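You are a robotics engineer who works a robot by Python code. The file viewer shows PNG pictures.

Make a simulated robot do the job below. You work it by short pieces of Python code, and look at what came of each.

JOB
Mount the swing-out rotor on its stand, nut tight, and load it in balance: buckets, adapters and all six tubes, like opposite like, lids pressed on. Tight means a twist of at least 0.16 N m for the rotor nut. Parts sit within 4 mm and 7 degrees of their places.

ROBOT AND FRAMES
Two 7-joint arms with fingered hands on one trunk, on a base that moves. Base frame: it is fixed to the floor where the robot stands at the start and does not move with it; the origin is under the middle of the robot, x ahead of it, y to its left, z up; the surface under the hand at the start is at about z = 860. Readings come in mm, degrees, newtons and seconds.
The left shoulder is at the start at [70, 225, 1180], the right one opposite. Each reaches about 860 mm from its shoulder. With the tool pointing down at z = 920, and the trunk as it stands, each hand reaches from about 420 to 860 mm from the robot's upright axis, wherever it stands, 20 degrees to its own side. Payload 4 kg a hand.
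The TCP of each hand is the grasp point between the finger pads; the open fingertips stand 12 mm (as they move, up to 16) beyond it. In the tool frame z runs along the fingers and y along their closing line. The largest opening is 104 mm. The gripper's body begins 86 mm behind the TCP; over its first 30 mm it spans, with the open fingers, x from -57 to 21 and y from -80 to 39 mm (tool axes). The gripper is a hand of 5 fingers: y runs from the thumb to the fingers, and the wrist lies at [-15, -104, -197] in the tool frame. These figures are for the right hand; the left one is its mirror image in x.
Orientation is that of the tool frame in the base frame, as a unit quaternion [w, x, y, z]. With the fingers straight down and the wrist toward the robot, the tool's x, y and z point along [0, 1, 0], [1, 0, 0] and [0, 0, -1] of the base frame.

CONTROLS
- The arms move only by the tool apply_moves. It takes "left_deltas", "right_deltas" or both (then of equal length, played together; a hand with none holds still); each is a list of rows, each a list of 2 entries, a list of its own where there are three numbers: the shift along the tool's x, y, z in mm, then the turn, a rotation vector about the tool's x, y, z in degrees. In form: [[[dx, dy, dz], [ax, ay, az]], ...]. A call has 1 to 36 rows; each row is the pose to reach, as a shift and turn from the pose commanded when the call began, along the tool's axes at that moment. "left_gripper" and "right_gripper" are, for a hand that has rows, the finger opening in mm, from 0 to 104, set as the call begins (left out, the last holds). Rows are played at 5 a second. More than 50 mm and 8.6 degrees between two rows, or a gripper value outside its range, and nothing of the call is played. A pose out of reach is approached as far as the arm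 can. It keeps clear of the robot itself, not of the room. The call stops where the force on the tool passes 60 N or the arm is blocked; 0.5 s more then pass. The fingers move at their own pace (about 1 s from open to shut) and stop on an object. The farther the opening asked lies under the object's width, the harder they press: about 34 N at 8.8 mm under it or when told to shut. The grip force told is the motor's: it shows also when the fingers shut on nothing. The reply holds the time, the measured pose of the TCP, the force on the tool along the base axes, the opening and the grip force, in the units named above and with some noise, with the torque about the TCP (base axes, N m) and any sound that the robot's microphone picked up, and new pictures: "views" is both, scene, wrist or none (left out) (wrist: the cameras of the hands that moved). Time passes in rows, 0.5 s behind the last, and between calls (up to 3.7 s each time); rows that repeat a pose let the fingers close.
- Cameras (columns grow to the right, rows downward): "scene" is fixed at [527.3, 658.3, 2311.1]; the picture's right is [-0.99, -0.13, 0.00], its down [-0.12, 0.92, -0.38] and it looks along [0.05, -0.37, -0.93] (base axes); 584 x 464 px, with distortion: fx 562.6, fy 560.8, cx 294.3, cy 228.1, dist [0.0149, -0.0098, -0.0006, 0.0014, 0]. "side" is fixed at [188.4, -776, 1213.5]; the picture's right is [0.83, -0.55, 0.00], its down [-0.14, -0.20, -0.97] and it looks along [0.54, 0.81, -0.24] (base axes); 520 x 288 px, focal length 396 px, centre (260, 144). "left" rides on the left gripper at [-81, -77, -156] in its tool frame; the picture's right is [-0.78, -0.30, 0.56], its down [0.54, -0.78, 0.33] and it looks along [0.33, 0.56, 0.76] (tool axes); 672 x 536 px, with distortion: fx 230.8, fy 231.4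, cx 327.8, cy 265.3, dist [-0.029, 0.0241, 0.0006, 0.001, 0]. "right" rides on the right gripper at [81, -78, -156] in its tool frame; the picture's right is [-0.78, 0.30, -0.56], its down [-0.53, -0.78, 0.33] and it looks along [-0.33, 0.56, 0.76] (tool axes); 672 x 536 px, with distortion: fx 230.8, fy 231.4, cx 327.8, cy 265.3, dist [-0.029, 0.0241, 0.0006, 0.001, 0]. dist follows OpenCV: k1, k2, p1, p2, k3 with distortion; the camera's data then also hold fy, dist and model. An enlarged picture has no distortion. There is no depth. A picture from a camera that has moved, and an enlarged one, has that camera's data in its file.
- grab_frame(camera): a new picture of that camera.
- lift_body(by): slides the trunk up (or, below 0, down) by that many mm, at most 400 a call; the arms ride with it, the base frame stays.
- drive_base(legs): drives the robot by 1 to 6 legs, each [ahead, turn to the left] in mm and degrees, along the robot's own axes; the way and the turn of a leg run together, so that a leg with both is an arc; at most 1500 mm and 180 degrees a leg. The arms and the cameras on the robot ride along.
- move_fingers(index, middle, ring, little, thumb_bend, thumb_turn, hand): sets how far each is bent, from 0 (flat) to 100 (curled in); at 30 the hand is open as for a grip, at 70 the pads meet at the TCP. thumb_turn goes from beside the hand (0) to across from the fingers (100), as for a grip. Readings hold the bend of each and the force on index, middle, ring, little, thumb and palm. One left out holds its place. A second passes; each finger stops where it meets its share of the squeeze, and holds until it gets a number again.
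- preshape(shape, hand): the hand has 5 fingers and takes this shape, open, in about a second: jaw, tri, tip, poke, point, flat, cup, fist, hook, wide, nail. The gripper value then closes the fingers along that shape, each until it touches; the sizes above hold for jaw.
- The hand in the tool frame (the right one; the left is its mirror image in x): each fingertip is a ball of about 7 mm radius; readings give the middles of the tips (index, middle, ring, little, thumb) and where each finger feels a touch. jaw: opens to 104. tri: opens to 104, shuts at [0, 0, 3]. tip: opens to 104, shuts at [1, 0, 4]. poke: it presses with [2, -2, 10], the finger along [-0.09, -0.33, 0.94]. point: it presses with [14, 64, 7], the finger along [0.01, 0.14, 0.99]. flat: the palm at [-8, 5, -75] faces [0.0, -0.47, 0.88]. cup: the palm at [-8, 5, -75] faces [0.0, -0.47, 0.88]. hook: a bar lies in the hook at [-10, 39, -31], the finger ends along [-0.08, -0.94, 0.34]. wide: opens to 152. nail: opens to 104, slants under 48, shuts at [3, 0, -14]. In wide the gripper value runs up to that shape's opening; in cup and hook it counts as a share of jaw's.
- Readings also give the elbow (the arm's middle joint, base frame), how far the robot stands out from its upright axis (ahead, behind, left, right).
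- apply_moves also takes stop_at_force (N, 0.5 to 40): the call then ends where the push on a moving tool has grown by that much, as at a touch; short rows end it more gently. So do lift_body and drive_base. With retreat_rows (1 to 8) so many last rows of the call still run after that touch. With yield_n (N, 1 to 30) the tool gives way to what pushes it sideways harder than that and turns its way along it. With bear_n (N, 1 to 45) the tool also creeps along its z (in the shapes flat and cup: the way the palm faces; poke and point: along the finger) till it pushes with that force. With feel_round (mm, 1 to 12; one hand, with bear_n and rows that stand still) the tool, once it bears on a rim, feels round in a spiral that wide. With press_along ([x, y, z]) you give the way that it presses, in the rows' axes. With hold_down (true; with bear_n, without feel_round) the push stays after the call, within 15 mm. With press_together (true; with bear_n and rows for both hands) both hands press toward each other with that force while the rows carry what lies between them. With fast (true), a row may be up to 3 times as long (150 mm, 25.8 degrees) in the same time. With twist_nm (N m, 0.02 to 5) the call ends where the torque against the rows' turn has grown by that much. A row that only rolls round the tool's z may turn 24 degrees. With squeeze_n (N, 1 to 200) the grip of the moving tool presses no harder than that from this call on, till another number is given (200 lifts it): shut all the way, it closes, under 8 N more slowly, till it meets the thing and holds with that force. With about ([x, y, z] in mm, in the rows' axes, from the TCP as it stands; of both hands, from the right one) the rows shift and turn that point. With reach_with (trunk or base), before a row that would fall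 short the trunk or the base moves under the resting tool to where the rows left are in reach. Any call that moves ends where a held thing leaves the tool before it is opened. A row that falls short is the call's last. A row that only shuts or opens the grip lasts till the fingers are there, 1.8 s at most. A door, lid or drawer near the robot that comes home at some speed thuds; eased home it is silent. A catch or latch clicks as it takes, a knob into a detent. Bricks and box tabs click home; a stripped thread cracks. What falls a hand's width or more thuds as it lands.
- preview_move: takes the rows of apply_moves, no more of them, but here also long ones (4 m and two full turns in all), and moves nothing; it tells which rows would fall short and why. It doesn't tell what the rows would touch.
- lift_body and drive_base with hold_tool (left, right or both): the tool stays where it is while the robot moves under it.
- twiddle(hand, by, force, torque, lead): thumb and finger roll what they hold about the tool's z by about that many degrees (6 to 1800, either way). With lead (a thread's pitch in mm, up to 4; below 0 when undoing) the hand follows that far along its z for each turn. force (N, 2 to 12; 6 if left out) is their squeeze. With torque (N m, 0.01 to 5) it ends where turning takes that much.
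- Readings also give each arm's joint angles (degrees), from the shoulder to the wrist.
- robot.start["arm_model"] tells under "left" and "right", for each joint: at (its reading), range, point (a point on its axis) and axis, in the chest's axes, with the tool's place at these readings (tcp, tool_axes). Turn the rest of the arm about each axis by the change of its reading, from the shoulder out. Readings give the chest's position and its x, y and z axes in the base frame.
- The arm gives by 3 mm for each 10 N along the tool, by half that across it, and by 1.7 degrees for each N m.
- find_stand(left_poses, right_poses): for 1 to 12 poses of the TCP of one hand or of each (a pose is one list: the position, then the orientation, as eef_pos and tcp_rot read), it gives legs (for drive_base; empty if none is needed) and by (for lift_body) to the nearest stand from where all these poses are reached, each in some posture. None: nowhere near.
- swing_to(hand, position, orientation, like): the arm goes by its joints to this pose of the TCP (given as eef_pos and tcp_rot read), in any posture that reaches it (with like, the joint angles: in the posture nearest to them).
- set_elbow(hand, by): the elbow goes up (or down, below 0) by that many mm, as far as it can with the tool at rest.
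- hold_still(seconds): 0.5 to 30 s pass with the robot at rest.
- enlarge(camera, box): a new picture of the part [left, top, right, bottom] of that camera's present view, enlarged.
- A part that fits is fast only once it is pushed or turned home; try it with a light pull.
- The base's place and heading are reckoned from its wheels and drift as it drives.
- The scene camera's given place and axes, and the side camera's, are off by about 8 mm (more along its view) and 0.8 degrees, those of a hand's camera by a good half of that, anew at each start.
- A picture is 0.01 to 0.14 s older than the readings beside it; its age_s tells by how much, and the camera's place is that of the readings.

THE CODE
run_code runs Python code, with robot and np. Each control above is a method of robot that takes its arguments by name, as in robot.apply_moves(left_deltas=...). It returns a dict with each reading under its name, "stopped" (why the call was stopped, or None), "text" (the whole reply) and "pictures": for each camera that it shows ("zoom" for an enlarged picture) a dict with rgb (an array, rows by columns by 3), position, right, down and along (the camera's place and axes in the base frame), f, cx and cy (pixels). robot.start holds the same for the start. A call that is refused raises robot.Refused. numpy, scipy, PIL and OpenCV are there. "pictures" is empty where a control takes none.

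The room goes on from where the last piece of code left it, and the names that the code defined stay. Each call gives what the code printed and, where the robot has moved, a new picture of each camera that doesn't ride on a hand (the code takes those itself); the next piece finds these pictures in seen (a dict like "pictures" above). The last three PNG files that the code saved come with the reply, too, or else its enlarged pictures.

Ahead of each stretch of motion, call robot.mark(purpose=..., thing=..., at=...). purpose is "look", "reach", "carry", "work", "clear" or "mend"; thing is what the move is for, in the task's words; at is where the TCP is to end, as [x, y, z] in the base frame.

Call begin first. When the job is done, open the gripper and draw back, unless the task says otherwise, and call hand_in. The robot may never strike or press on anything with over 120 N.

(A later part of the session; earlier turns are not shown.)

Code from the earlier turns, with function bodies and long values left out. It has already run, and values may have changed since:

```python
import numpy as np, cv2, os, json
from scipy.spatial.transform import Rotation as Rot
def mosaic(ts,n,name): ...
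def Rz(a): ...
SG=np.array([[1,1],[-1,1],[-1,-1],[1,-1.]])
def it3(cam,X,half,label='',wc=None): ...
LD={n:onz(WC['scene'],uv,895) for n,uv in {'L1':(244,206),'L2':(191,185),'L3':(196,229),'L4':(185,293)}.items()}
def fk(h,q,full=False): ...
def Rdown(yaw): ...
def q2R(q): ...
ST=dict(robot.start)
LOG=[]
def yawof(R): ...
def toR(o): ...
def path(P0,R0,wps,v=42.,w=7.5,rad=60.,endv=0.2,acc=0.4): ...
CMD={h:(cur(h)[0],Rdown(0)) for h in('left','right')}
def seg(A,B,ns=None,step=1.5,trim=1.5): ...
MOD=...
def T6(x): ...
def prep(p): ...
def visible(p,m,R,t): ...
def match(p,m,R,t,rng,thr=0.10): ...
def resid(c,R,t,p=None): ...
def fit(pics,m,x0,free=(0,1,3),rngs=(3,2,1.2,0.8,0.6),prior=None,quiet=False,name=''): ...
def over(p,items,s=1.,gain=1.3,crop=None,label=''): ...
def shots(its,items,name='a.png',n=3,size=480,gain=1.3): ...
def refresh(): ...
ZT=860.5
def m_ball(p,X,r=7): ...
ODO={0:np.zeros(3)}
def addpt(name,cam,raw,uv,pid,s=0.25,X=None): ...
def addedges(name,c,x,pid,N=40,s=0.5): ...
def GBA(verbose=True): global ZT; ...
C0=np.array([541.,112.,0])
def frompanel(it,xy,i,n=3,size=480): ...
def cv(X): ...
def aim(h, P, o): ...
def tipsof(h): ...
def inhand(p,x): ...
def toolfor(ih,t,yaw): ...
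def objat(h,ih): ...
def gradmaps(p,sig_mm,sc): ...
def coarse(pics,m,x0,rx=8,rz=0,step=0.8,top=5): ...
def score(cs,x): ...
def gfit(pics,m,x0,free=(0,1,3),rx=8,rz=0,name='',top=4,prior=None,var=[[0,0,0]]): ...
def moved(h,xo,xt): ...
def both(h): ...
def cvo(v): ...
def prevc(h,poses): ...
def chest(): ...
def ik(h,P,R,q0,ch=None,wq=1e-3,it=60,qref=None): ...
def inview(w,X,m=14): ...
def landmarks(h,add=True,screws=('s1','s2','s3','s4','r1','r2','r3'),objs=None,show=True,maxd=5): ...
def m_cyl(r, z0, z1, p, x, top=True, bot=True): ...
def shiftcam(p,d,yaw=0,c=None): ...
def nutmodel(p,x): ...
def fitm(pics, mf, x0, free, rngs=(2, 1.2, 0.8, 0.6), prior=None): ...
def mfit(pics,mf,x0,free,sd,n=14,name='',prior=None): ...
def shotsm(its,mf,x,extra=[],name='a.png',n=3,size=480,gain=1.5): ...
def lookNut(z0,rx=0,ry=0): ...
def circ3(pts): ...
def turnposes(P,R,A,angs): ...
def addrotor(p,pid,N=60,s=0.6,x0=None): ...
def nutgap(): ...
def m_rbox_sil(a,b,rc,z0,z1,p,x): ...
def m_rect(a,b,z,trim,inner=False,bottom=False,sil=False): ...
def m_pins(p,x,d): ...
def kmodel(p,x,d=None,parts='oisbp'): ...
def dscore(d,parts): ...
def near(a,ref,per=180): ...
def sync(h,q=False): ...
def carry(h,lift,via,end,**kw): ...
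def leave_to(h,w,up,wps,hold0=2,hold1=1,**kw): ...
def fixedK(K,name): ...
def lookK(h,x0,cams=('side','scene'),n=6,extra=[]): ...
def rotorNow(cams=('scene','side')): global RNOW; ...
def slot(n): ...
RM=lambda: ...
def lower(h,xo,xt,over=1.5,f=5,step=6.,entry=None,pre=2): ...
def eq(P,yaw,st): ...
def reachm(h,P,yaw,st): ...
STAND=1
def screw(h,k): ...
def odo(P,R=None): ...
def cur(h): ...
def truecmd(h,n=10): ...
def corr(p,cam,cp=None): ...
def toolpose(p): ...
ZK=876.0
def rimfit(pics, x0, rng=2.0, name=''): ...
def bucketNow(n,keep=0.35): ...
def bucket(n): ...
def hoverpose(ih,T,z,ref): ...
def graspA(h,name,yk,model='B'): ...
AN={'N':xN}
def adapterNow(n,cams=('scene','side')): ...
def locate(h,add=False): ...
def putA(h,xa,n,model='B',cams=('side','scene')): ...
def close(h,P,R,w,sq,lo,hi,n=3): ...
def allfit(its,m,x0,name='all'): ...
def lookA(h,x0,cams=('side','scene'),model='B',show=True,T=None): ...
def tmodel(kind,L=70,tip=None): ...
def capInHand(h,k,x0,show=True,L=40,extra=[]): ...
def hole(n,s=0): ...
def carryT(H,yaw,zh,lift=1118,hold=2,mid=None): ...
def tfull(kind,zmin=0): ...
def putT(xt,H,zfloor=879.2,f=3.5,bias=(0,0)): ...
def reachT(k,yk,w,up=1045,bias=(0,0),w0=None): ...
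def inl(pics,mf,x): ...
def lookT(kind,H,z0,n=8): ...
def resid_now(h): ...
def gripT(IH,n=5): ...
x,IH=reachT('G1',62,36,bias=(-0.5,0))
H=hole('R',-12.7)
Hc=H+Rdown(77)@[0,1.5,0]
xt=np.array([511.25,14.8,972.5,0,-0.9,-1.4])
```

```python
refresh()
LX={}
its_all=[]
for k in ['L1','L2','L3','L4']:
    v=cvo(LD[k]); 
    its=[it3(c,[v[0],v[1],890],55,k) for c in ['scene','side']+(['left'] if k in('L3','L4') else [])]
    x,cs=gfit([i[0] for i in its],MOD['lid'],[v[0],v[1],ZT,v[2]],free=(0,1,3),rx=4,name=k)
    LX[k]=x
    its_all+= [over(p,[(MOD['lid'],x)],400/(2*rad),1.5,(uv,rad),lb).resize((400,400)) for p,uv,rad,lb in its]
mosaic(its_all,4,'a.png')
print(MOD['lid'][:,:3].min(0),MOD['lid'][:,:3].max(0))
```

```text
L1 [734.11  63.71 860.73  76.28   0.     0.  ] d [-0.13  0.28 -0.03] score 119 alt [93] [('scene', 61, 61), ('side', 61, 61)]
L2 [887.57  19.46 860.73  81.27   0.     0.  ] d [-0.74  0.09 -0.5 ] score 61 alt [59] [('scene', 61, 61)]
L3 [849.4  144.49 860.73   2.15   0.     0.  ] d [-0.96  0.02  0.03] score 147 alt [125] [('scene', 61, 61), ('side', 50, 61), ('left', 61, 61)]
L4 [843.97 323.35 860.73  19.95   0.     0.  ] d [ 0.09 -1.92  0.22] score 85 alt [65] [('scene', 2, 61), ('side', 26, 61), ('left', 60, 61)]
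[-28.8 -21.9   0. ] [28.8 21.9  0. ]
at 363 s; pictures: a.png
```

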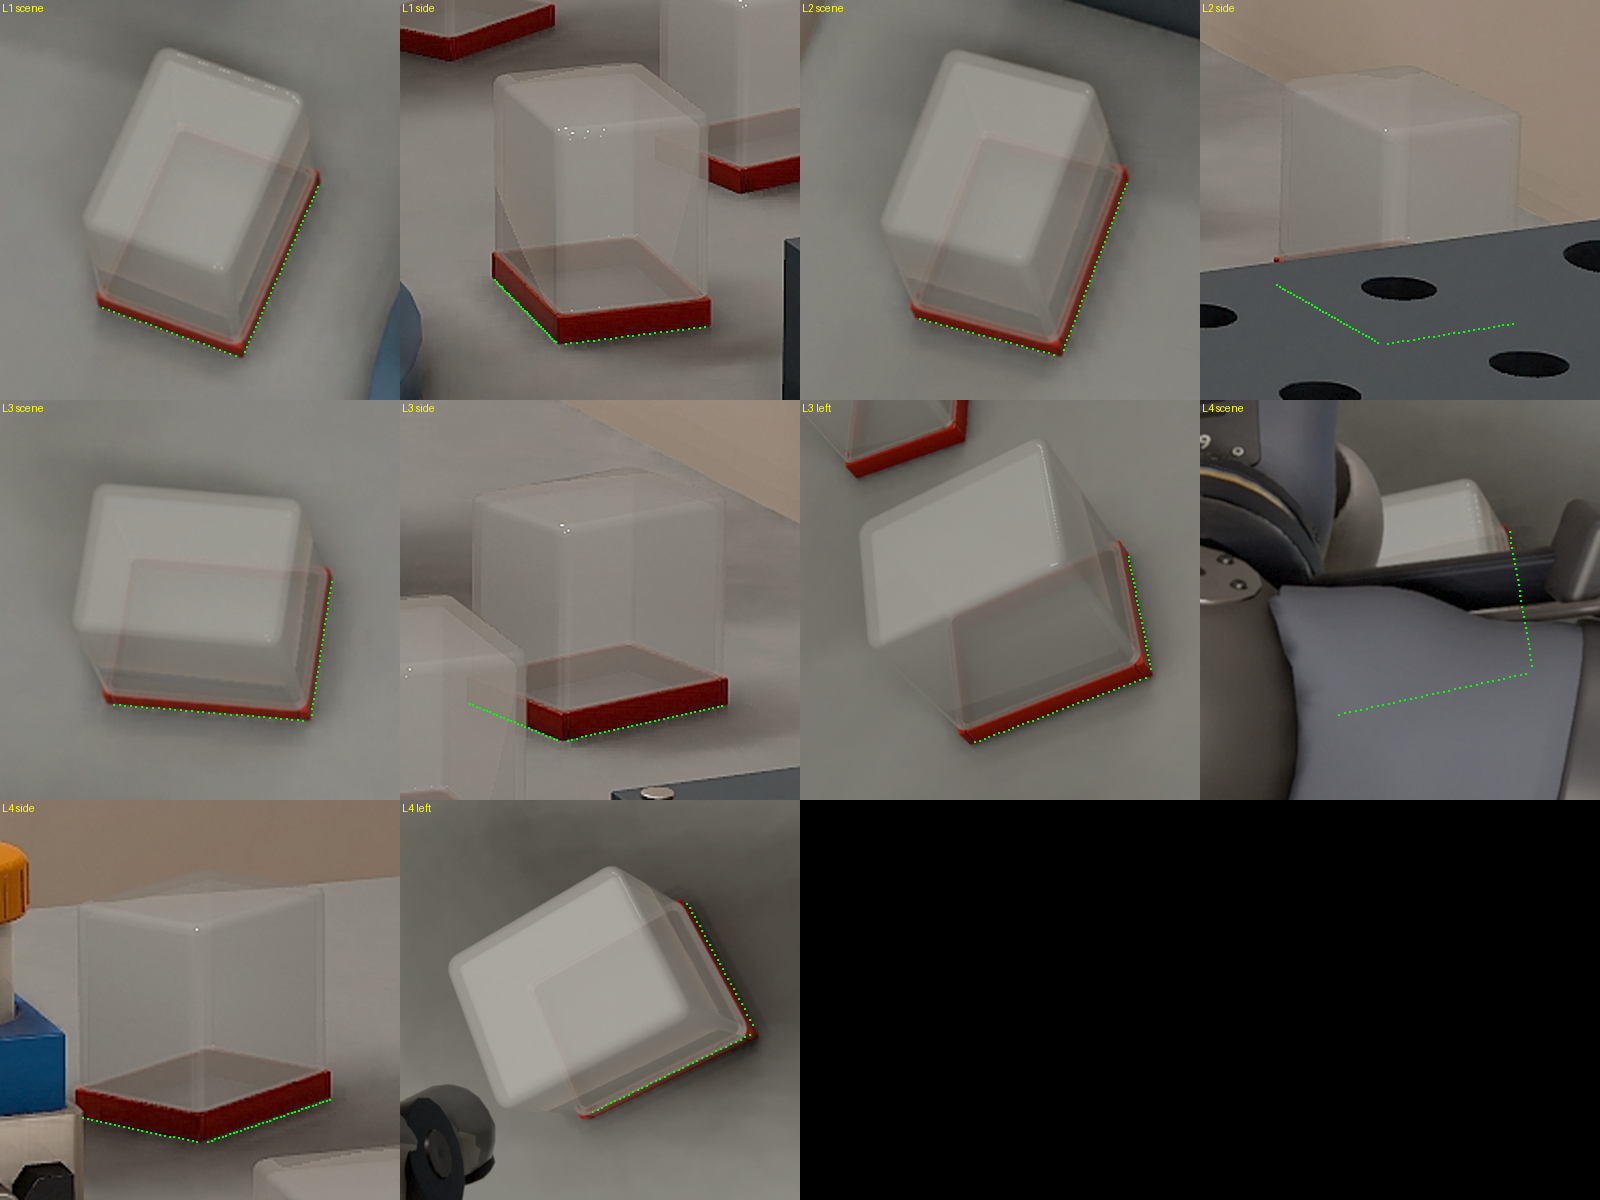

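```python
def lidm(d,p=None,x=None,parts='bt'):
    m=[]
    if 'b' in parts: m.append(m_rect(d['a'],d['b'],0,2.5,bottom=True))
    if 't' in parts: m.append(m_rect(d['a'],d['b'],d['hb'],2.5,bottom=True))
    return np.vstack(m)
I1=[it3(c,[*LX['L1'][:2],888],45,'L1') for c in ['scene','side']]
I3=[it3(c,[*LX['L3'][:2],888],50,'L3') for c in ['scene','side','left']]
for hb in [6,6.5,7,7.5,8,8.5]:
    d=dict(a=57.5,b=43.8,hb=hb); s=[]
    for I,k in((I1,'L1'),(I3,'L3')):
        x,cs=fit([i[0] for i in I],lidm(d),LX[k],rngs=(0.8,0.6),quiet=True); s.append((round(score(cs,x)),x[[0,1,3]].round(1).tolist()))
    print(hb,s)
d=dict(a=57.5,b=43.8,hb=7.5)
top=lambda h:m_rect(55.5,41.8,h,4)
ims=[over(p,[(lidm(d),LX[k]),(top(60),LX[k])],700/(2*rad),1.5,(uv,rad),lb).resize((700,700)) for (p,uv,rad,lb),k in zip([I1[0],I1[1],I3[1],I3[2]],['L1','L1','L3','L3'])]
mosaic(ims,2,'a.png')
```

```text
6 [(161, [734.1, 63.6, 76.3]), (183, [849.7, 144.4, 2.1])]
6.5 [(171, [734.1, 63.6, 76.3]), (210, [849.6, 144.3, 2.1])]
7 [(174, [734.0, 63.7, 76.3]), (244, [849.5, 144.4, 2.1])]
7.5 [(177, [734.0, 63.8, 76.3]), (274, [849.5, 144.5, 2.1])]
8 [(206, [734.1, 64.0, 76.3]), (299, [849.4, 144.6, 2.1])]
8.5 [(177, [733.9, 63.8, 76.3]), (237, [849.3, 144.6, 2.2])]
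at 363 s; pictures: a.png
```

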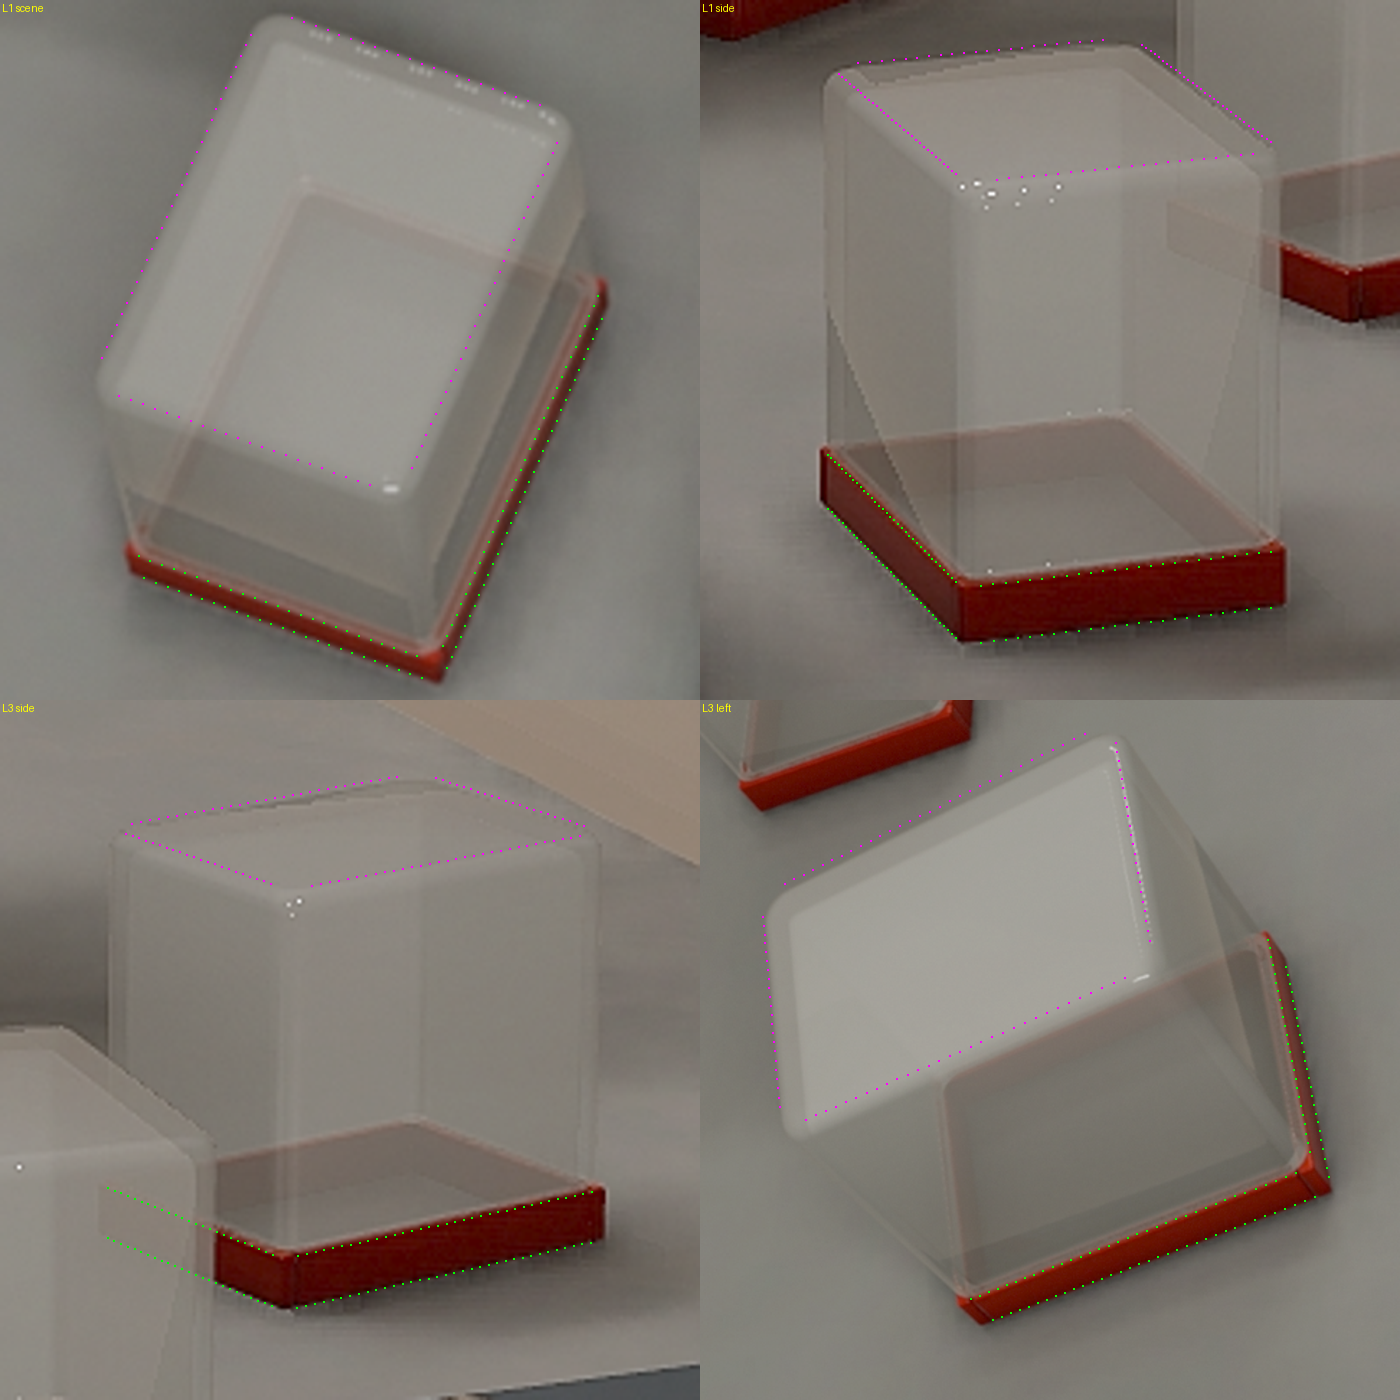

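```python
print(SG)
def lidmodel(p,x,d=None,parts='btsT'):
    d=d or LDIM; m=[]; x=list(x)+[0]*(6-len(x))
    if 'b' in parts: m.append(m_rect(d['a'],d['b'],0,2.5,bottom=True))
    if 't' in parts: m.append(m_rect(d['a'],d['b'],d['hb'],2.5,bottom=True))
    if 's' in parts: m.append(m_rbox_sil(d['A'],d['B'],d['r'],10,d['h']-3,p,x))
    if 'T' in parts:
        R,t=T6(x); v=R.T@(p['position']-t)-[0,0,d['h']]; r=d['r']
        for n,l,w in(((1,0),d['B'],d['A']),((-1,0),d['B'],d['A']),((0,1),d['A'],d['B']),((0,-1),d['A'],d['B'])):
            n=np.array([*n,0.]); vn=v@n-w/2
            if vn<-10 and v[2]>0:
                k=np.hypot(vn,v[2]); c=n*(w/2-r+r*v[2]/k)+[0,0,d['h']-r-r*vn/k]; tg=np.cross([0,0,1],n)
                m.append(seg(c-tg*l/2,c+tg*l/2,trim=4))
    return np.vstack(m)
LDIM=dict(a=57.5,b=43.8,hb=8,A=56.5,B=42.6,r=2.5,h=59.3)
from scipy.optimize import least_squares
data=[([i[0] for i in I1],LX['L1'].copy()),([i[0] for i in I3],LX['L3'].copy())]
def total(d):
    s=0
    for ps,x0 in data:
        x,cs=fitm(ps,lambda p,x:lidmodel(p,x,d),x0,(0,1,3)); s+=score(cs,x)
    return s
for it in range(2):
    for k,rg in(('h',[-.6,-.3,.3,.6]),('A',[-.8,-.4,.4,.8]),('B',[-.8,-.4,.4,.8]),('a',[-.8,-.4,.4,.8]),('b',[-.8,-.4,.4,.8])):
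        sc_=[(total({**LDIM,k:LDIM[k]+e/(1+it)}),LDIM[k]+e/(1+it)) for e in [0]+rg]; LDIM[k]=max(sc_)[1]; print(k,[(round(a),round(b,2)) for a,b in sc_])
print(LDIM)
```

```text
[[ 1.  1.]
 [-1.  1.]
 [-1. -1.]
 [ 1. -1.]]
h [(615, 59.3), (587, 58.7), (597, 59.0), (660, 59.6), (705, 59.9)]
A [(705, 56.5), (657, 55.7), (672, 56.1), (746, 56.9), (763, 57.3)]
B [(763, 42.6), (691, 41.8), (733, 42.2), (771, 43.0), (760, 43.4)]
a [(771, 57.5), (711, 56.7), (749, 57.1), (751, 57.9), (703, 58.3)]
b [(771, 43.8), (734, 43.0), (772, 43.4), (745, 44.2), (686, 44.6)]
h [(772, 59.9), (747, 59.6), (765, 59.75), (769, 60.05), (754, 60.2)]
A [(772, 57.3), (764, 56.9), (774, 57.1), (763, 57.5), (741, 57.7)]
B [(774, 43.0), (743, 42.6), (760, 42.8), (782, 43.2), (782, 43.4)]
a [(782, 57.5), (756, 57.1), (767, 57.3), (777, 57.7), (765, 57.9)]
b [(782, 43.4), (746, 43.0), (768, 43.2), (784, 43.6), (778, 43.8)]
{'a': 57.5, 'b': 43.6, 'hb': 8, 'A': 57.099999999999994, 'B': 43.2, 'r': 2.5, 'h': 59.9}
at 363 s; pictures: none, as the robot has not moved
```

```python
last=None
for s in LOG:
    if 'left_eef_pos' not in s: continue
    P=np.array(s['left_eef_pos'])
    if s['time']>150 and (last is None or np.linalg.norm(P-last)>20):
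        print(s['time'],P.round(),round(yawof(q2R(s['left_tcp_rot']))),np.round(s['left_elbow']),np.round(s['left_joint angles']),s['chest position'][2]); last=P
def unodo(P,R):
    s=ODO[STAND]; Q=Rz(s[2]); return Q.T@(np.array(P,float)-C0-[s[0],s[1],0])+C0,Q.T@R
def simarm(h,wps,q=None,start=None,dz=0):
    q=np.array(ST[h+'_joint angles']) if q is None else q; c,Rc=chest(); c=c+[0,0,dz]; out=[]; P0,R0=start or CMD[h]
    for P,o in wps:
        worst=1e9
        for Pi,Ri in path(P0,R0,[(P,o)],v=15,w=4):
            q,e=ik(h,*unodo(Pi,Ri),q,ch=(c,Rc)); _,_,pts,_=fk(h,q,True); W=[odo(Rc@p+c) for p in pts]
            S=W[3]+np.linspace(0,1,30)[:,None]*(W[5]-W[3])
            for n in 'LFNR':
                T=np.array([*AN[n][:2],1010]); d=S-T; dl=np.maximum(np.linalg.norm(d[:,:2],axis=1)-34,0); worst=min(worst,np.hypot(dl,np.maximum(d[:,2],0)).min())
        print(np.round(P),o,'err %.1f'%e,'q',q.round(),'elbow',W[3].round(),'wrist',W[5].round(),'min forearm axis dist %.0f'%worst); P0,R0=np.array(P,float),toR(o)
    return q
q=simarm('left',[([844,324,908],-70),([844,324,1070],-70),([564,207,1070],-102),([564,207,998],-102),([564,207,1040],-102),([849,145,1040],-88),([849,145,908],-88),([849,145,1070],-88),([520,12,1070],-102),([520,12,998],-102),([520,12,1040],-102),([888,20,1040],-8),([888,20,908],-8),([888,20,1070],-8),([639,86,1070],-12),([639,86,998],-12)])
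```

```text
150.2 [ 467.  350. 1010.] -8 [ 118.  546. 1118.] [ 25.  78. -12. 124.  69. -75.  30.] 1177.4
177.5 [468. 348. 926.] -7 [ 104.  544. 1100.] [ 13.  76. -16. 124.  58. -63.  33.] 1178.9
181.5 [ 446.  130. 1012.] -12 [ 296.  441. 1074.] [  62.   43.  -51.  134.   52. -101.   60.] 1176.2
187.5 [445. 130. 941.] -12 [ 263.  450. 1037.] [ 52.  46. -57. 135.  40. -92.  59.] 1176.2
190.9 [ 411.  330. 1039.] -12 [  67.  553. 1207.] [ 43.  96. -32. 134.  82. -62.  33.] 1176.2
193.0 [ 632.  236. 1039.] -22 [ 337.  518. 1204.] [ 43.  96. -32. 134.  82. -63.  33.] 1176.4
201.2 [ 925.  473. 1010.] 39 [ 536.  391. 1122.] [ 72.  49. -39.  48.  33. -78.  36.] 1176.3
226.2 [925. 472. 944.] 39 [ 529.  393. 1091.] [ 65.  49. -38.  48.  33. -72.  39.] 1172.3
233.1 [ 561.  206. 1040.] -101 [ 379.  509. 1144.] [ 33.  83. -17. 122. 124. -84. -52.] 1172.7
238.8 [560. 210. 962.] -102 [ 362.  512. 1166.] [ 21.  88. -23. 123. 121. -69. -64.] 1174.0
244.8 [932. 218. 944.] -16 [ 550.  351. 1068.] [ 63.  40. -41.  65.  54. -69.   5.] 1172.3
249.9 [ 524.   10. 1044.] -101 [ 540.  353. 1050.] [ 58.  40. -38. 132.  96. -92.  -8.] 1172.4
254.7 [520.  13. 964.] -102 [ 502.  377. 1006.] [ 45.  44. -41. 134.  87. -85. -18.] 1172.5
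258.0 [751. 185. 945.] -103 [ 511.  395. 1058.] [ 55.  49. -37.  79.  98. -97. -70.] 1173.8
263.4 [ 638.   89. 1041.] -13 [ 523.  408. 1098.] [  67.   53.  -49.  136.   60. -103.   65.] 1170.5
267.9 [640.  86. 963.] -12 [ 504.  413. 1070.] [ 58.  54. -57. 137.  45. -96.  67.] 1172.1
271.2 [ 843.  330. 1010.] -70 [ 519.  412. 1124.] [ 72.  54. -44.  52.  96. -93. -64.] 1173.0
[844 324 908] -70 err 0.0 q [ 61.  53. -45.  50.  98. -82. -71.] elbow [ 513.  408. 1088.] wrist [ 822.  427. 1105.] min forearm axis dist 188
[ 844  324 1070] -70 err 0.0 q [ 80.  53. -45.  49.  95. -98. -62.] elbow [ 533.  402. 1156.] wrist [ 822.  427. 1267.] min forearm axis dist 189
[ 564  207 1070] -102 err 0.0 q [ 56.  84. -36. 121. 127. -86. -51.] elbow [ 384.  505. 1166.] wrist [ 600.  306. 1267.] min forearm axis dist 221
[564 207 998] -102 err 0.0 q [ 47.  88. -43. 123. 123. -75. -60.] elbow [ 367.  510. 1171.] wrist [ 600.  306. 1195.] min forearm axis dist 199
[ 564  207 1040] -102 err 0.0 q [ 52.  86. -39. 122. 126. -81. -55.] elbow [ 374.  508. 1169.] wrist [ 600.  306. 1237.] min forearm axis dist 203
[ 849  145 1040] -88 err 0.0 q [ 79.  38. -50.  55.  96. -95. -61.] elbow [ 577.  329. 1137.] wrist [ 860.  250. 1237.] min forearm axis dist 155
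[849 145 908] -88 err 0.0 q [ 66.  38. -51.  54.  95. -84. -69.] elbow [ 562.  331. 1077.] wrist [ 860.  250. 1105.] min forearm axis dist 111
[ 849  145 1070] -88 err 0.0 q [ 82.  37. -50.  53.  96. -97. -60.] elbow [ 581.  324. 1153.] wrist [ 860.  250. 1267.] min forearm axis dist 113
[ 520   12 1070] -102 err 0.0 q [ 70.  47. -46. 131. 105. -84.  -9.] elbow [ 544.  378. 1108.] wrist [ 556.  111. 1267.] min forearm axis dist 155
[520  12 998] -102 err 0.0 q [ 59.  50. -51. 134.  95. -78. -15.] elbow [ 519.  394. 1074.] wrist [ 556.  111. 1195.] min forearm axis dist 121
[ 520   12 1040] -102 err 0.0 q [ 65.  48. -48. 133. 101. -81. -11.] elbow [ 534.  385. 1093.] wrist [ 556.  111. 1237.] min forearm axis dist 124
[ 888   20 1040] -8 err 0.0 q [ 79.  27. -60.  76.  48. -84.  42.] elbow [ 597.  271. 1131.] wrist [ 787.   49. 1237.] min forearm axis dist 126
[888  20 908] -8 err 0.0 q [ 67.  28. -64.  75.  41. -71.  46.] elbow [ 580.  278. 1069.] wrist [ 787.   49. 1105.] min forearm axis dist 68
[ 888   20 1070] -8 err 0.0 q [ 82.  27. -59.  74.  50. -86.  41.] elbow [ 600.  267. 1147.] wrist [ 787.   49. 1267.] min forearm axis dist 71
[ 639   86 1070] -12 err 0.0 q [  73.   52.  -50.  135.   64. -105.   66.] elbow [ 532.  399. 1127.] wrist [ 540.  122. 1267.] min forearm axis dist 140
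[639  86 998] -12 err 0.0 q [ 63.  55. -55. 137.  52. -97.  67.] elbow [ 509.  415. 1095.] wrist [ 540.  122. 1195.] min forearm axis dist 140
at 363 s; pictures: none, as the robot has not moved
```

```python
LX['L4'][:2]=[843.9,324.3]
def reachL(h,k,yk,w,up=1045,depth=10.5,via=[],other=None):
    X=LX[k]; yk=near(X[3]+(0 if w>75 else 90),yk); G=np.array([X[0],X[1],ZT+60-depth])
    robot.mark(purpose='reach',thing='lid',at=[float(v) for v in G])
    leave_to(h,w,up,via+[([*G[:2],up-8],yk),(G,yk)],rad=38); both(h)
    return lidInHand(h,k)
def lidInHand(h,k):
    X=LX[k]; refresh(); its=[it3(c,[*X[:2],895],62,k) for c in(h,'side')]
    x=mfit([its[0][0]],lidmodel,X,(0,1,2,3),[2,2,1.5,.5,0,0],n=8,name=k+' hand'); ih=inhand(its[0][0],x)
    print('in hand',ih[1],'yaw',np.degrees(np.arctan2(ih[0][1,0],ih[0][0,0]))); shotsm(its,lidmodel,x,size=520,n=2); return x,ih
print(prevc('right',[([509,15,1045],77),([734,64,1037],76.3),([734,64,910],76.3),([734,64,1068],76.3),([445,130,1064],77),([445,130,995],77)]))
q=simarm('right',[([509,15,1045],77),([734,64,1037],76.3),([734,64,910],76.3),([734,64,1068],76.3),([445,130,1064],77),([445,130,995],77)])
```

```text
every row is in reach
[ 509   15 1045] 77 err 0.0 q [100.  20. -87. 121.  91. -55.  17.] elbow [ 486. -400. 1236.] wrist [ 500.  -90. 1242.] min forearm axis dist 206
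[ 734   64 1037] 76.3 err 0.0 q [ 93.  -2. -84.  62. 105. -63. -25.] elbow [ 526. -278. 1198.] wrist [ 724.  -41. 1234.] min forearm axis dist 239
[734  64 910] 76.3 err 0.0 q [ 82.  -2. -90.  61. 100. -53. -29.] elbow [ 523. -277. 1130.] wrist [ 724.  -41. 1107.] min forearm axis dist 154
[ 734   64 1068] 76.3 err 0.0 q [ 96.  -3. -82.  60. 107. -65. -25.] elbow [ 525. -274. 1215.] wrist [ 724.  -41. 1265.] min forearm axis dist 157
[ 445  130 1064] 77 err 0.0 q [109.  -2. -86. 116.  86. -53.  38.] elbow [ 508. -276. 1285.] wrist [ 436.   25. 1261.] min forearm axis dist 252
[445 130 995] 77 err 0.0 q [103.  -4. -95. 118.  74. -49.  44.] elbow [ 519. -269. 1251.] wrist [ 436.   25. 1192.] min forearm axis dist 189
at 363 s; pictures: scene, side
```

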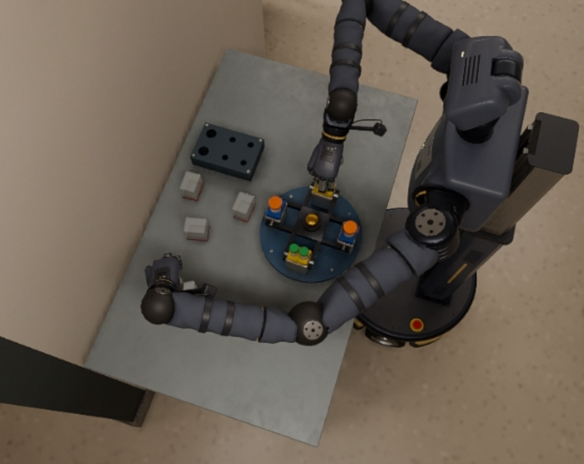

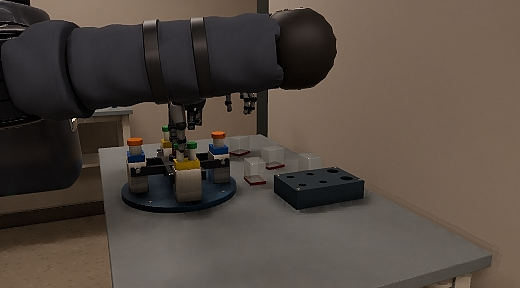

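```python
x,IH=reachL('right','L1',76,80,up=1046)
fx=rotorNow(); a=adapterNow('N'); print(AN['N'],bucket('N'))
```

```text
t=365.7 right pos [731.92  64.18 911.5 ] yaw 76.52 z-axis tilt [0.03 0.23] | meas-cmd [-2.2   0.47  1.27] [ 0.23 -0.03  0.24]
   F [0.8, -0.2, 0.7] M [0.0, -0.01, 0.0] w 78.9 gf 0.1 ff [0.0, 0.1, 0.0, 0.1, 0.0, 0.0] q [ 81.  -2. -89.  62.  99. -53. -29.] elbow [ 522. -276. 1128.] chest z 1179.8
   * right joints allow a turn about the tool's z of : [110.0, -30.0]
   cam-cmd [-1.8  1.1  1.1] read-cmd [-2.2  0.5  1.3]
L1 hand [735.07  64.06 860.94  76.31   0.     0.  ] 164 [('right', 186, 233)]
L1 hand [735.07  64.06 860.94  76.31   0.     0.  ] 164 [('right', 186, 233)]
L1 hand [735.07  64.06 860.94  76.31   0.     0.  ] 164 [('right', 186, 233)]
in hand [-2.8 -0.3 50.4] yaw 90.26273791029124
rotor fixed [542.41 109.35 921.11 -12.83   0.     0.  ] d [0.05 0.02 0.01] score 631 alt [] [('scene', 399, 816), ('side', 381, 848)]
adapter N [444.3  129.54 879.2  257.09   0.     0.  ] d [-0.78 -1.83  0.14] score 138 alt [133] [('scene', 72, 116), ('side', 93, 116)]
[444.3 129.5 879.2 257.1   0.    0. ] [445.1 131.4 876.  257.    0.    0. ]
at 366 s; pictures: scene, side, a.png
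```

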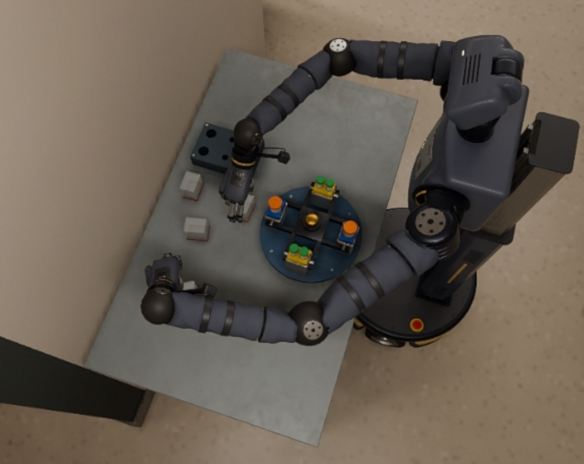

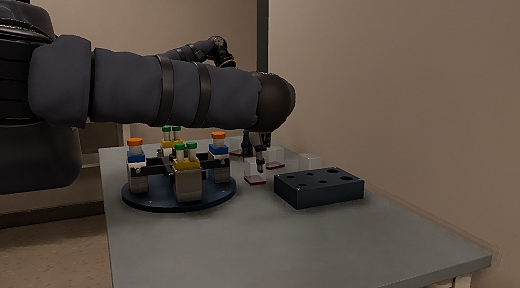

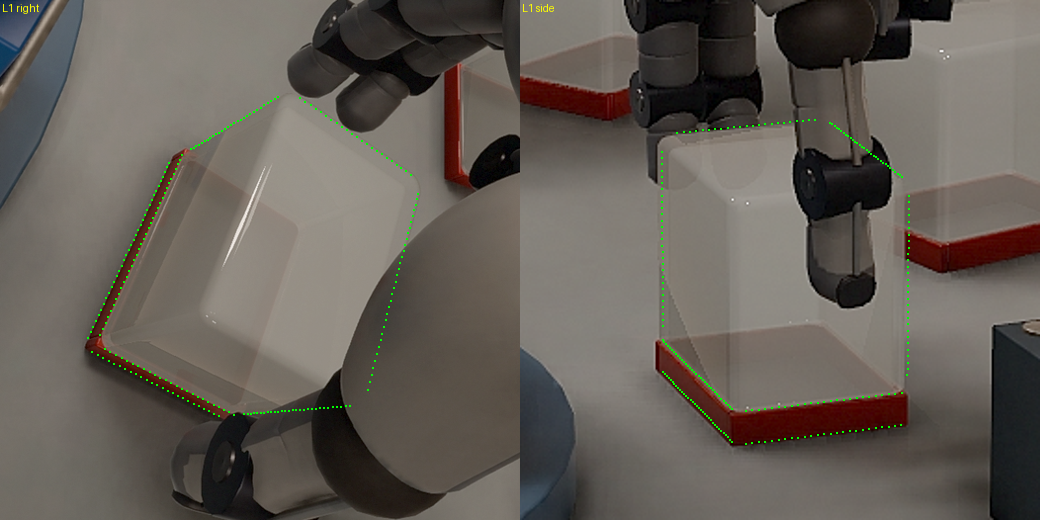

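```python
def seatm(p,x,n=None):
    # bucket outer edges, with the adapter's top
    m=[kmodel(p,x,parts='osb')]
    return np.vstack(m)
ims=[]; BN={}
for n in 'NFLR':
    adapterNow(n); A=AN[n]
    its=[it3(c,[*A[:2],945],62,n) for c in('scene','side')]
    x=mfit([i[0] for i in its],seatm,[A[0],A[1],ZK,A[3],0,0],(0,1,3),[.8,.8,1,.4,0,0],n=6,name='bucket '+n); BN[n]=x
    print('  bucket-adapter',(x-A)[[0,1,3]])
    ims+=[over(p,[(seatm(p,x),x),(MOD['Btop'],A)],400/(2*rad),1.5,(uv,rad),lb).resize((400,400)) for p,uv,rad,lb in its]
mosaic(ims,4,'a.png')
```

```text
adapter N [444.31 129.54 879.2  257.05   0.     0.  ] d [-0.78 -1.83  0.09] score 138 alt [133] [('scene', 72, 116), ('side', 92, 116)]
bucket N [444.87 130.54 876.   257.81   0.     0.  ] 179 [('scene', 107, 219), ('side', 113, 199)]
bucket N [444.87 130.54 876.   257.81   0.     0.  ] 179 [('scene', 107, 219), ('side', 113, 199)]
bucket N [444.87 130.54 876.   257.81   0.     0.  ] 179 [('scene', 107, 219), ('side', 113, 199)]
  bucket-adapter [0.6 1.  0.8]
adapter F [639.37  86.6  879.2   77.48   0.     0.  ] d [-0.48 -0.26 -0.17] score 154 alt [] [('scene', 86, 122), ('side', 89, 122)]
bucket F [639.52  86.7  876.    77.49   0.     0.  ] 206 [('scene', 163, 249), ('side', 100, 195)]
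bucket F [639.52  86.7  876.    77.49   0.     0.  ] 206 [('scene', 163, 249), ('side', 100, 195)]
bucket F [639.52  86.7  876.    77.49   0.     0.  ] 206 [('scene', 163, 249), ('side', 100, 195)]
  bucket-adapter [0.2 0.1 0. ]
adapter L [563.85 207.13 879.2  167.69   0.     0.  ] d [-0.36  0.75  0.83] score 138 alt [] [('scene', 73, 122), ('side', 100, 122)]
bucket L [564.15 206.85 876.   167.65   0.     0.  ] 145 [('scene', 132, 249), ('side', 60, 196)]
bucket L [564.15 206.85 876.   167.65   0.     0.  ] 145 [('scene', 132, 249), ('side', 60, 196)]
bucket L [564.15 206.85 876.   167.65   0.     0.  ] 145 [('scene', 132, 249), ('side', 60, 196)]
  bucket-adapter [ 0.3 -0.3 -0. ]
adapter R [520.44  11.99 879.2  347.73   0.     0.  ] d [0.02 0.31 0.25] score 127 alt [] [('scene', 81, 122), ('side', 86, 122)]
bucket R [520.45  11.9  876.   347.16   0.     0.  ] 185 [('scene', 146, 249), ('side', 79, 196)]
bucket R [520.45  11.9  876.   347.16   0.     0.  ] 185 [('scene', 146, 249), ('side', 79, 196)]
bucket R [520.45  11.9  876.   347.16   0.     0.  ] 185 [('scene', 146, 249), ('side', 79, 196)]
  bucket-adapter [ 0.  -0.1 -0.6]
at 366 s; pictures: a.png
```

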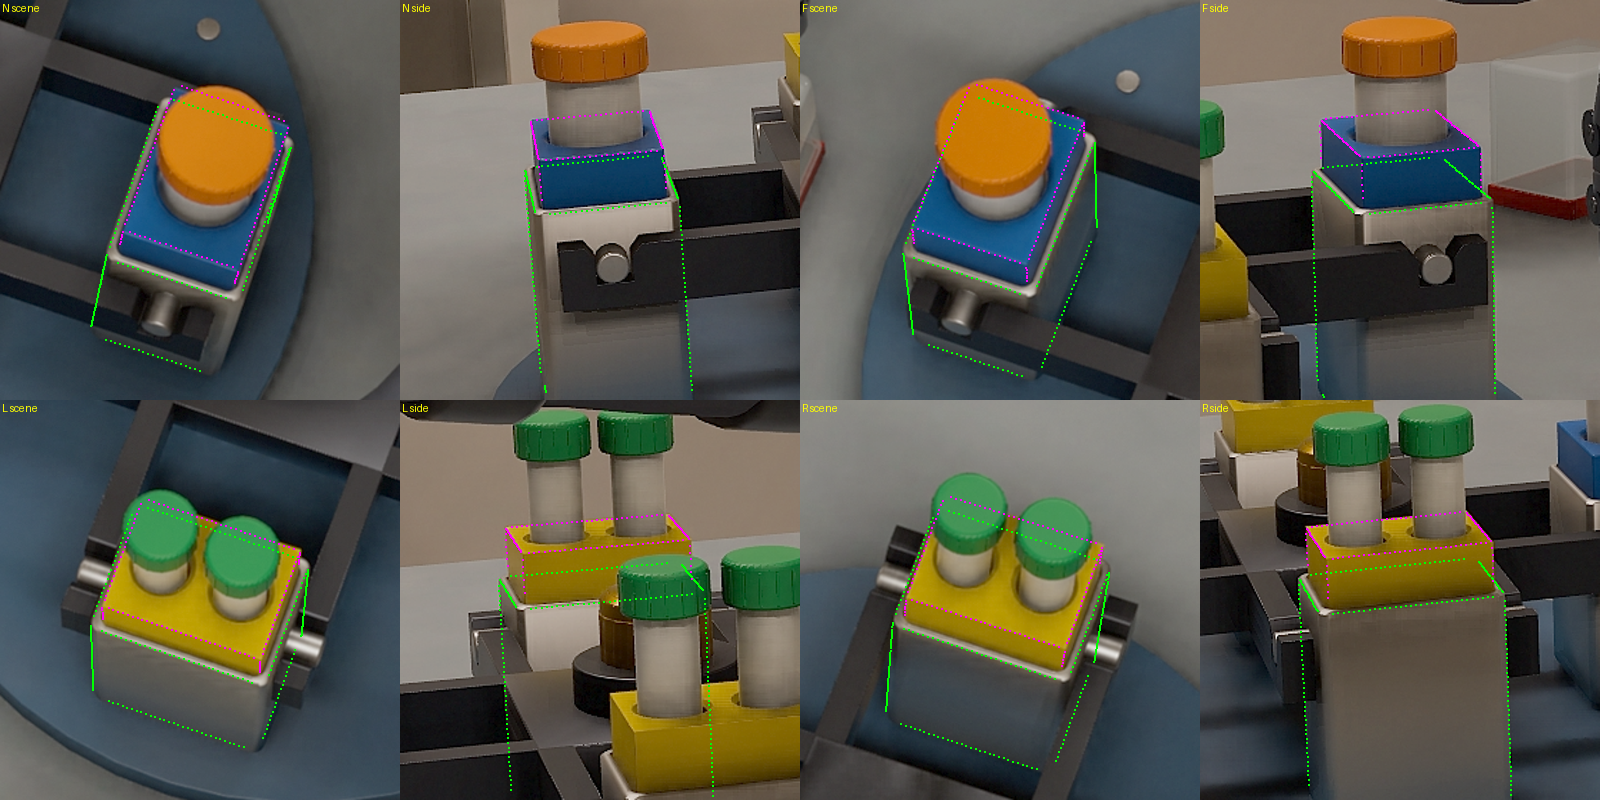

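```python
its=[it3(c,[444.7,130.5,960],40,'N') for c in('scene','side')]
xa,_=fit([i[0] for i in its],MOD['Btop'],[445.0,131.3,879.2,257.2],rngs=(0.8,0.6),name='alt')
print(bucketNow('N'))
ims=[over(p,[],700/(2*rad),1.6,(uv,rad),lb).resize((700,700)) for p,uv,rad,lb in its]+[over(p,[(MOD['Btop'],xa),(kmodel(p,BN['N'],parts='o'),[*xa[:2],ZK,xa[3]])],700/(2*rad),1.6,(uv,rad),lb).resize((700,700)) for p,uv,rad,lb in its]
mosaic(ims,2,'a.png')
```

```text
alt [444.52 130.63 879.2  257.19   0.     0.  ] d [-0.48 -0.67 -0.01] [('scene', 75, 116), ('side', 83, 116)]
bucket N [444.69 130.48 257.37] vs slot [1.09 0.03] 0.19 score 0.95
<PIL.Image.Image image mode=RGB size=300x300 at 0x7FB1506EA210>
at 366 s; pictures: a.png
```

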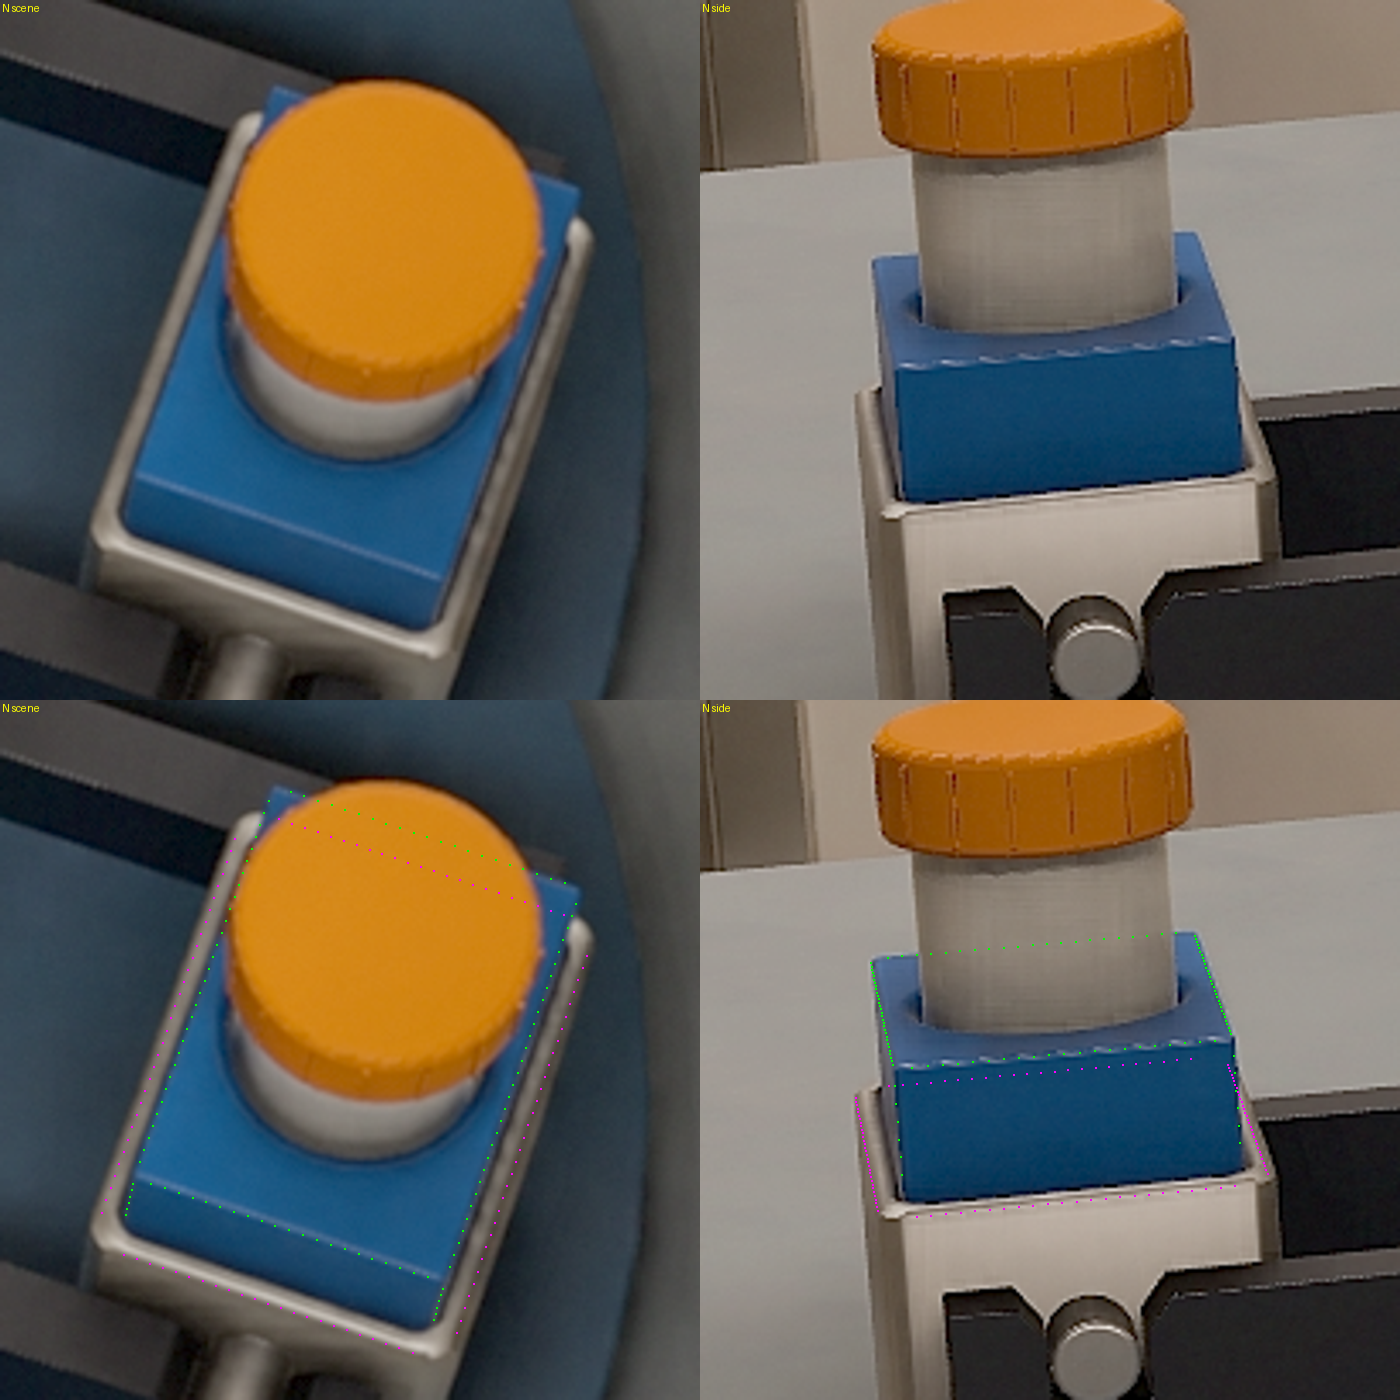

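```python
SEAT={'N':np.array([444.6,130.4,950.2,77.3]),'F':np.array([639.45,86.65,950.2,77.45]),'L':np.array([564.0,207.0,950.2,167.6]),'R':np.array([520.45,11.8,950.2,167.3])}
def gripL(h,IH,sq=24,n=5,lo=36,hi=62):
    Pc,Rc=CMD[h]; d=IH[1].copy(); d[2]=0; d+=0.6*(Rc.T@resid_now(h))*[1,1,0]; print('shift',d)
    close(h,Pc+Rc@d,Rc,10,sq,lo,hi,n=n)
gripL('right',IH)
x,IH=lidInHand('right','L1'); print(np.degrees(Rot.from_matrix(IH[0]).as_euler('zyx')))
```

```text
shift [-1.5 -0.1  0. ]
t=367.2 right pos [734.82  64.57 910.5 ] yaw 76.52 z-axis tilt [-0.09  0.24] | meas-cmd [-0.75  1.36  0.27] [0.24 0.09 0.24]
   F [0.1, -0.5, -0.6] M [0.0, 0.01, 0.01] w 47.2 gf 23.6 ff [12.7, 11.4, 0.0, 0.0, 24.1, 0.0] q [ 81.  -2. -89.  61.  99. -53. -30.] elbow [ 520. -276. 1128.] chest z 1179.8
   tips [[8.7, 31.1, 3.6], [-9.1, 31.2, 4.1], [-25.2, -7.2, -61.2], [-35.9, -7.7, -67.2], [0.2, -34.6, 2.0]]
   * left_mean force : [0.12, -0.04, 0.08]
   * right_mean force : [0.15, 0.11, -0.09]
   * right_touch : [[8.5, 27.0, 3.6], [-8.6, 27.9, 4.2], None, None, [0.3, -31.1, 2.9]]
   * right joints allow a turn about the tool's z of : [110.0, -30.0]
L1 hand [734.46  62.2  861.11  77.28   0.     0.  ] 149 [('right', 176, 233)]
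L1 hand [736.18  64.6  857.26  77.29   0.     0.  ] 138 [('right', 150, 233)]
L1 hand [736.18  64.6  857.26  77.29   0.     0.  ] 138 [('right', 150, 233)]
in hand [-0.5 -2.6 48.8] yaw 89.33256813806989
[ -89.3   -0.  -179.7]
at 367 s; pictures: scene, side, a.png
```

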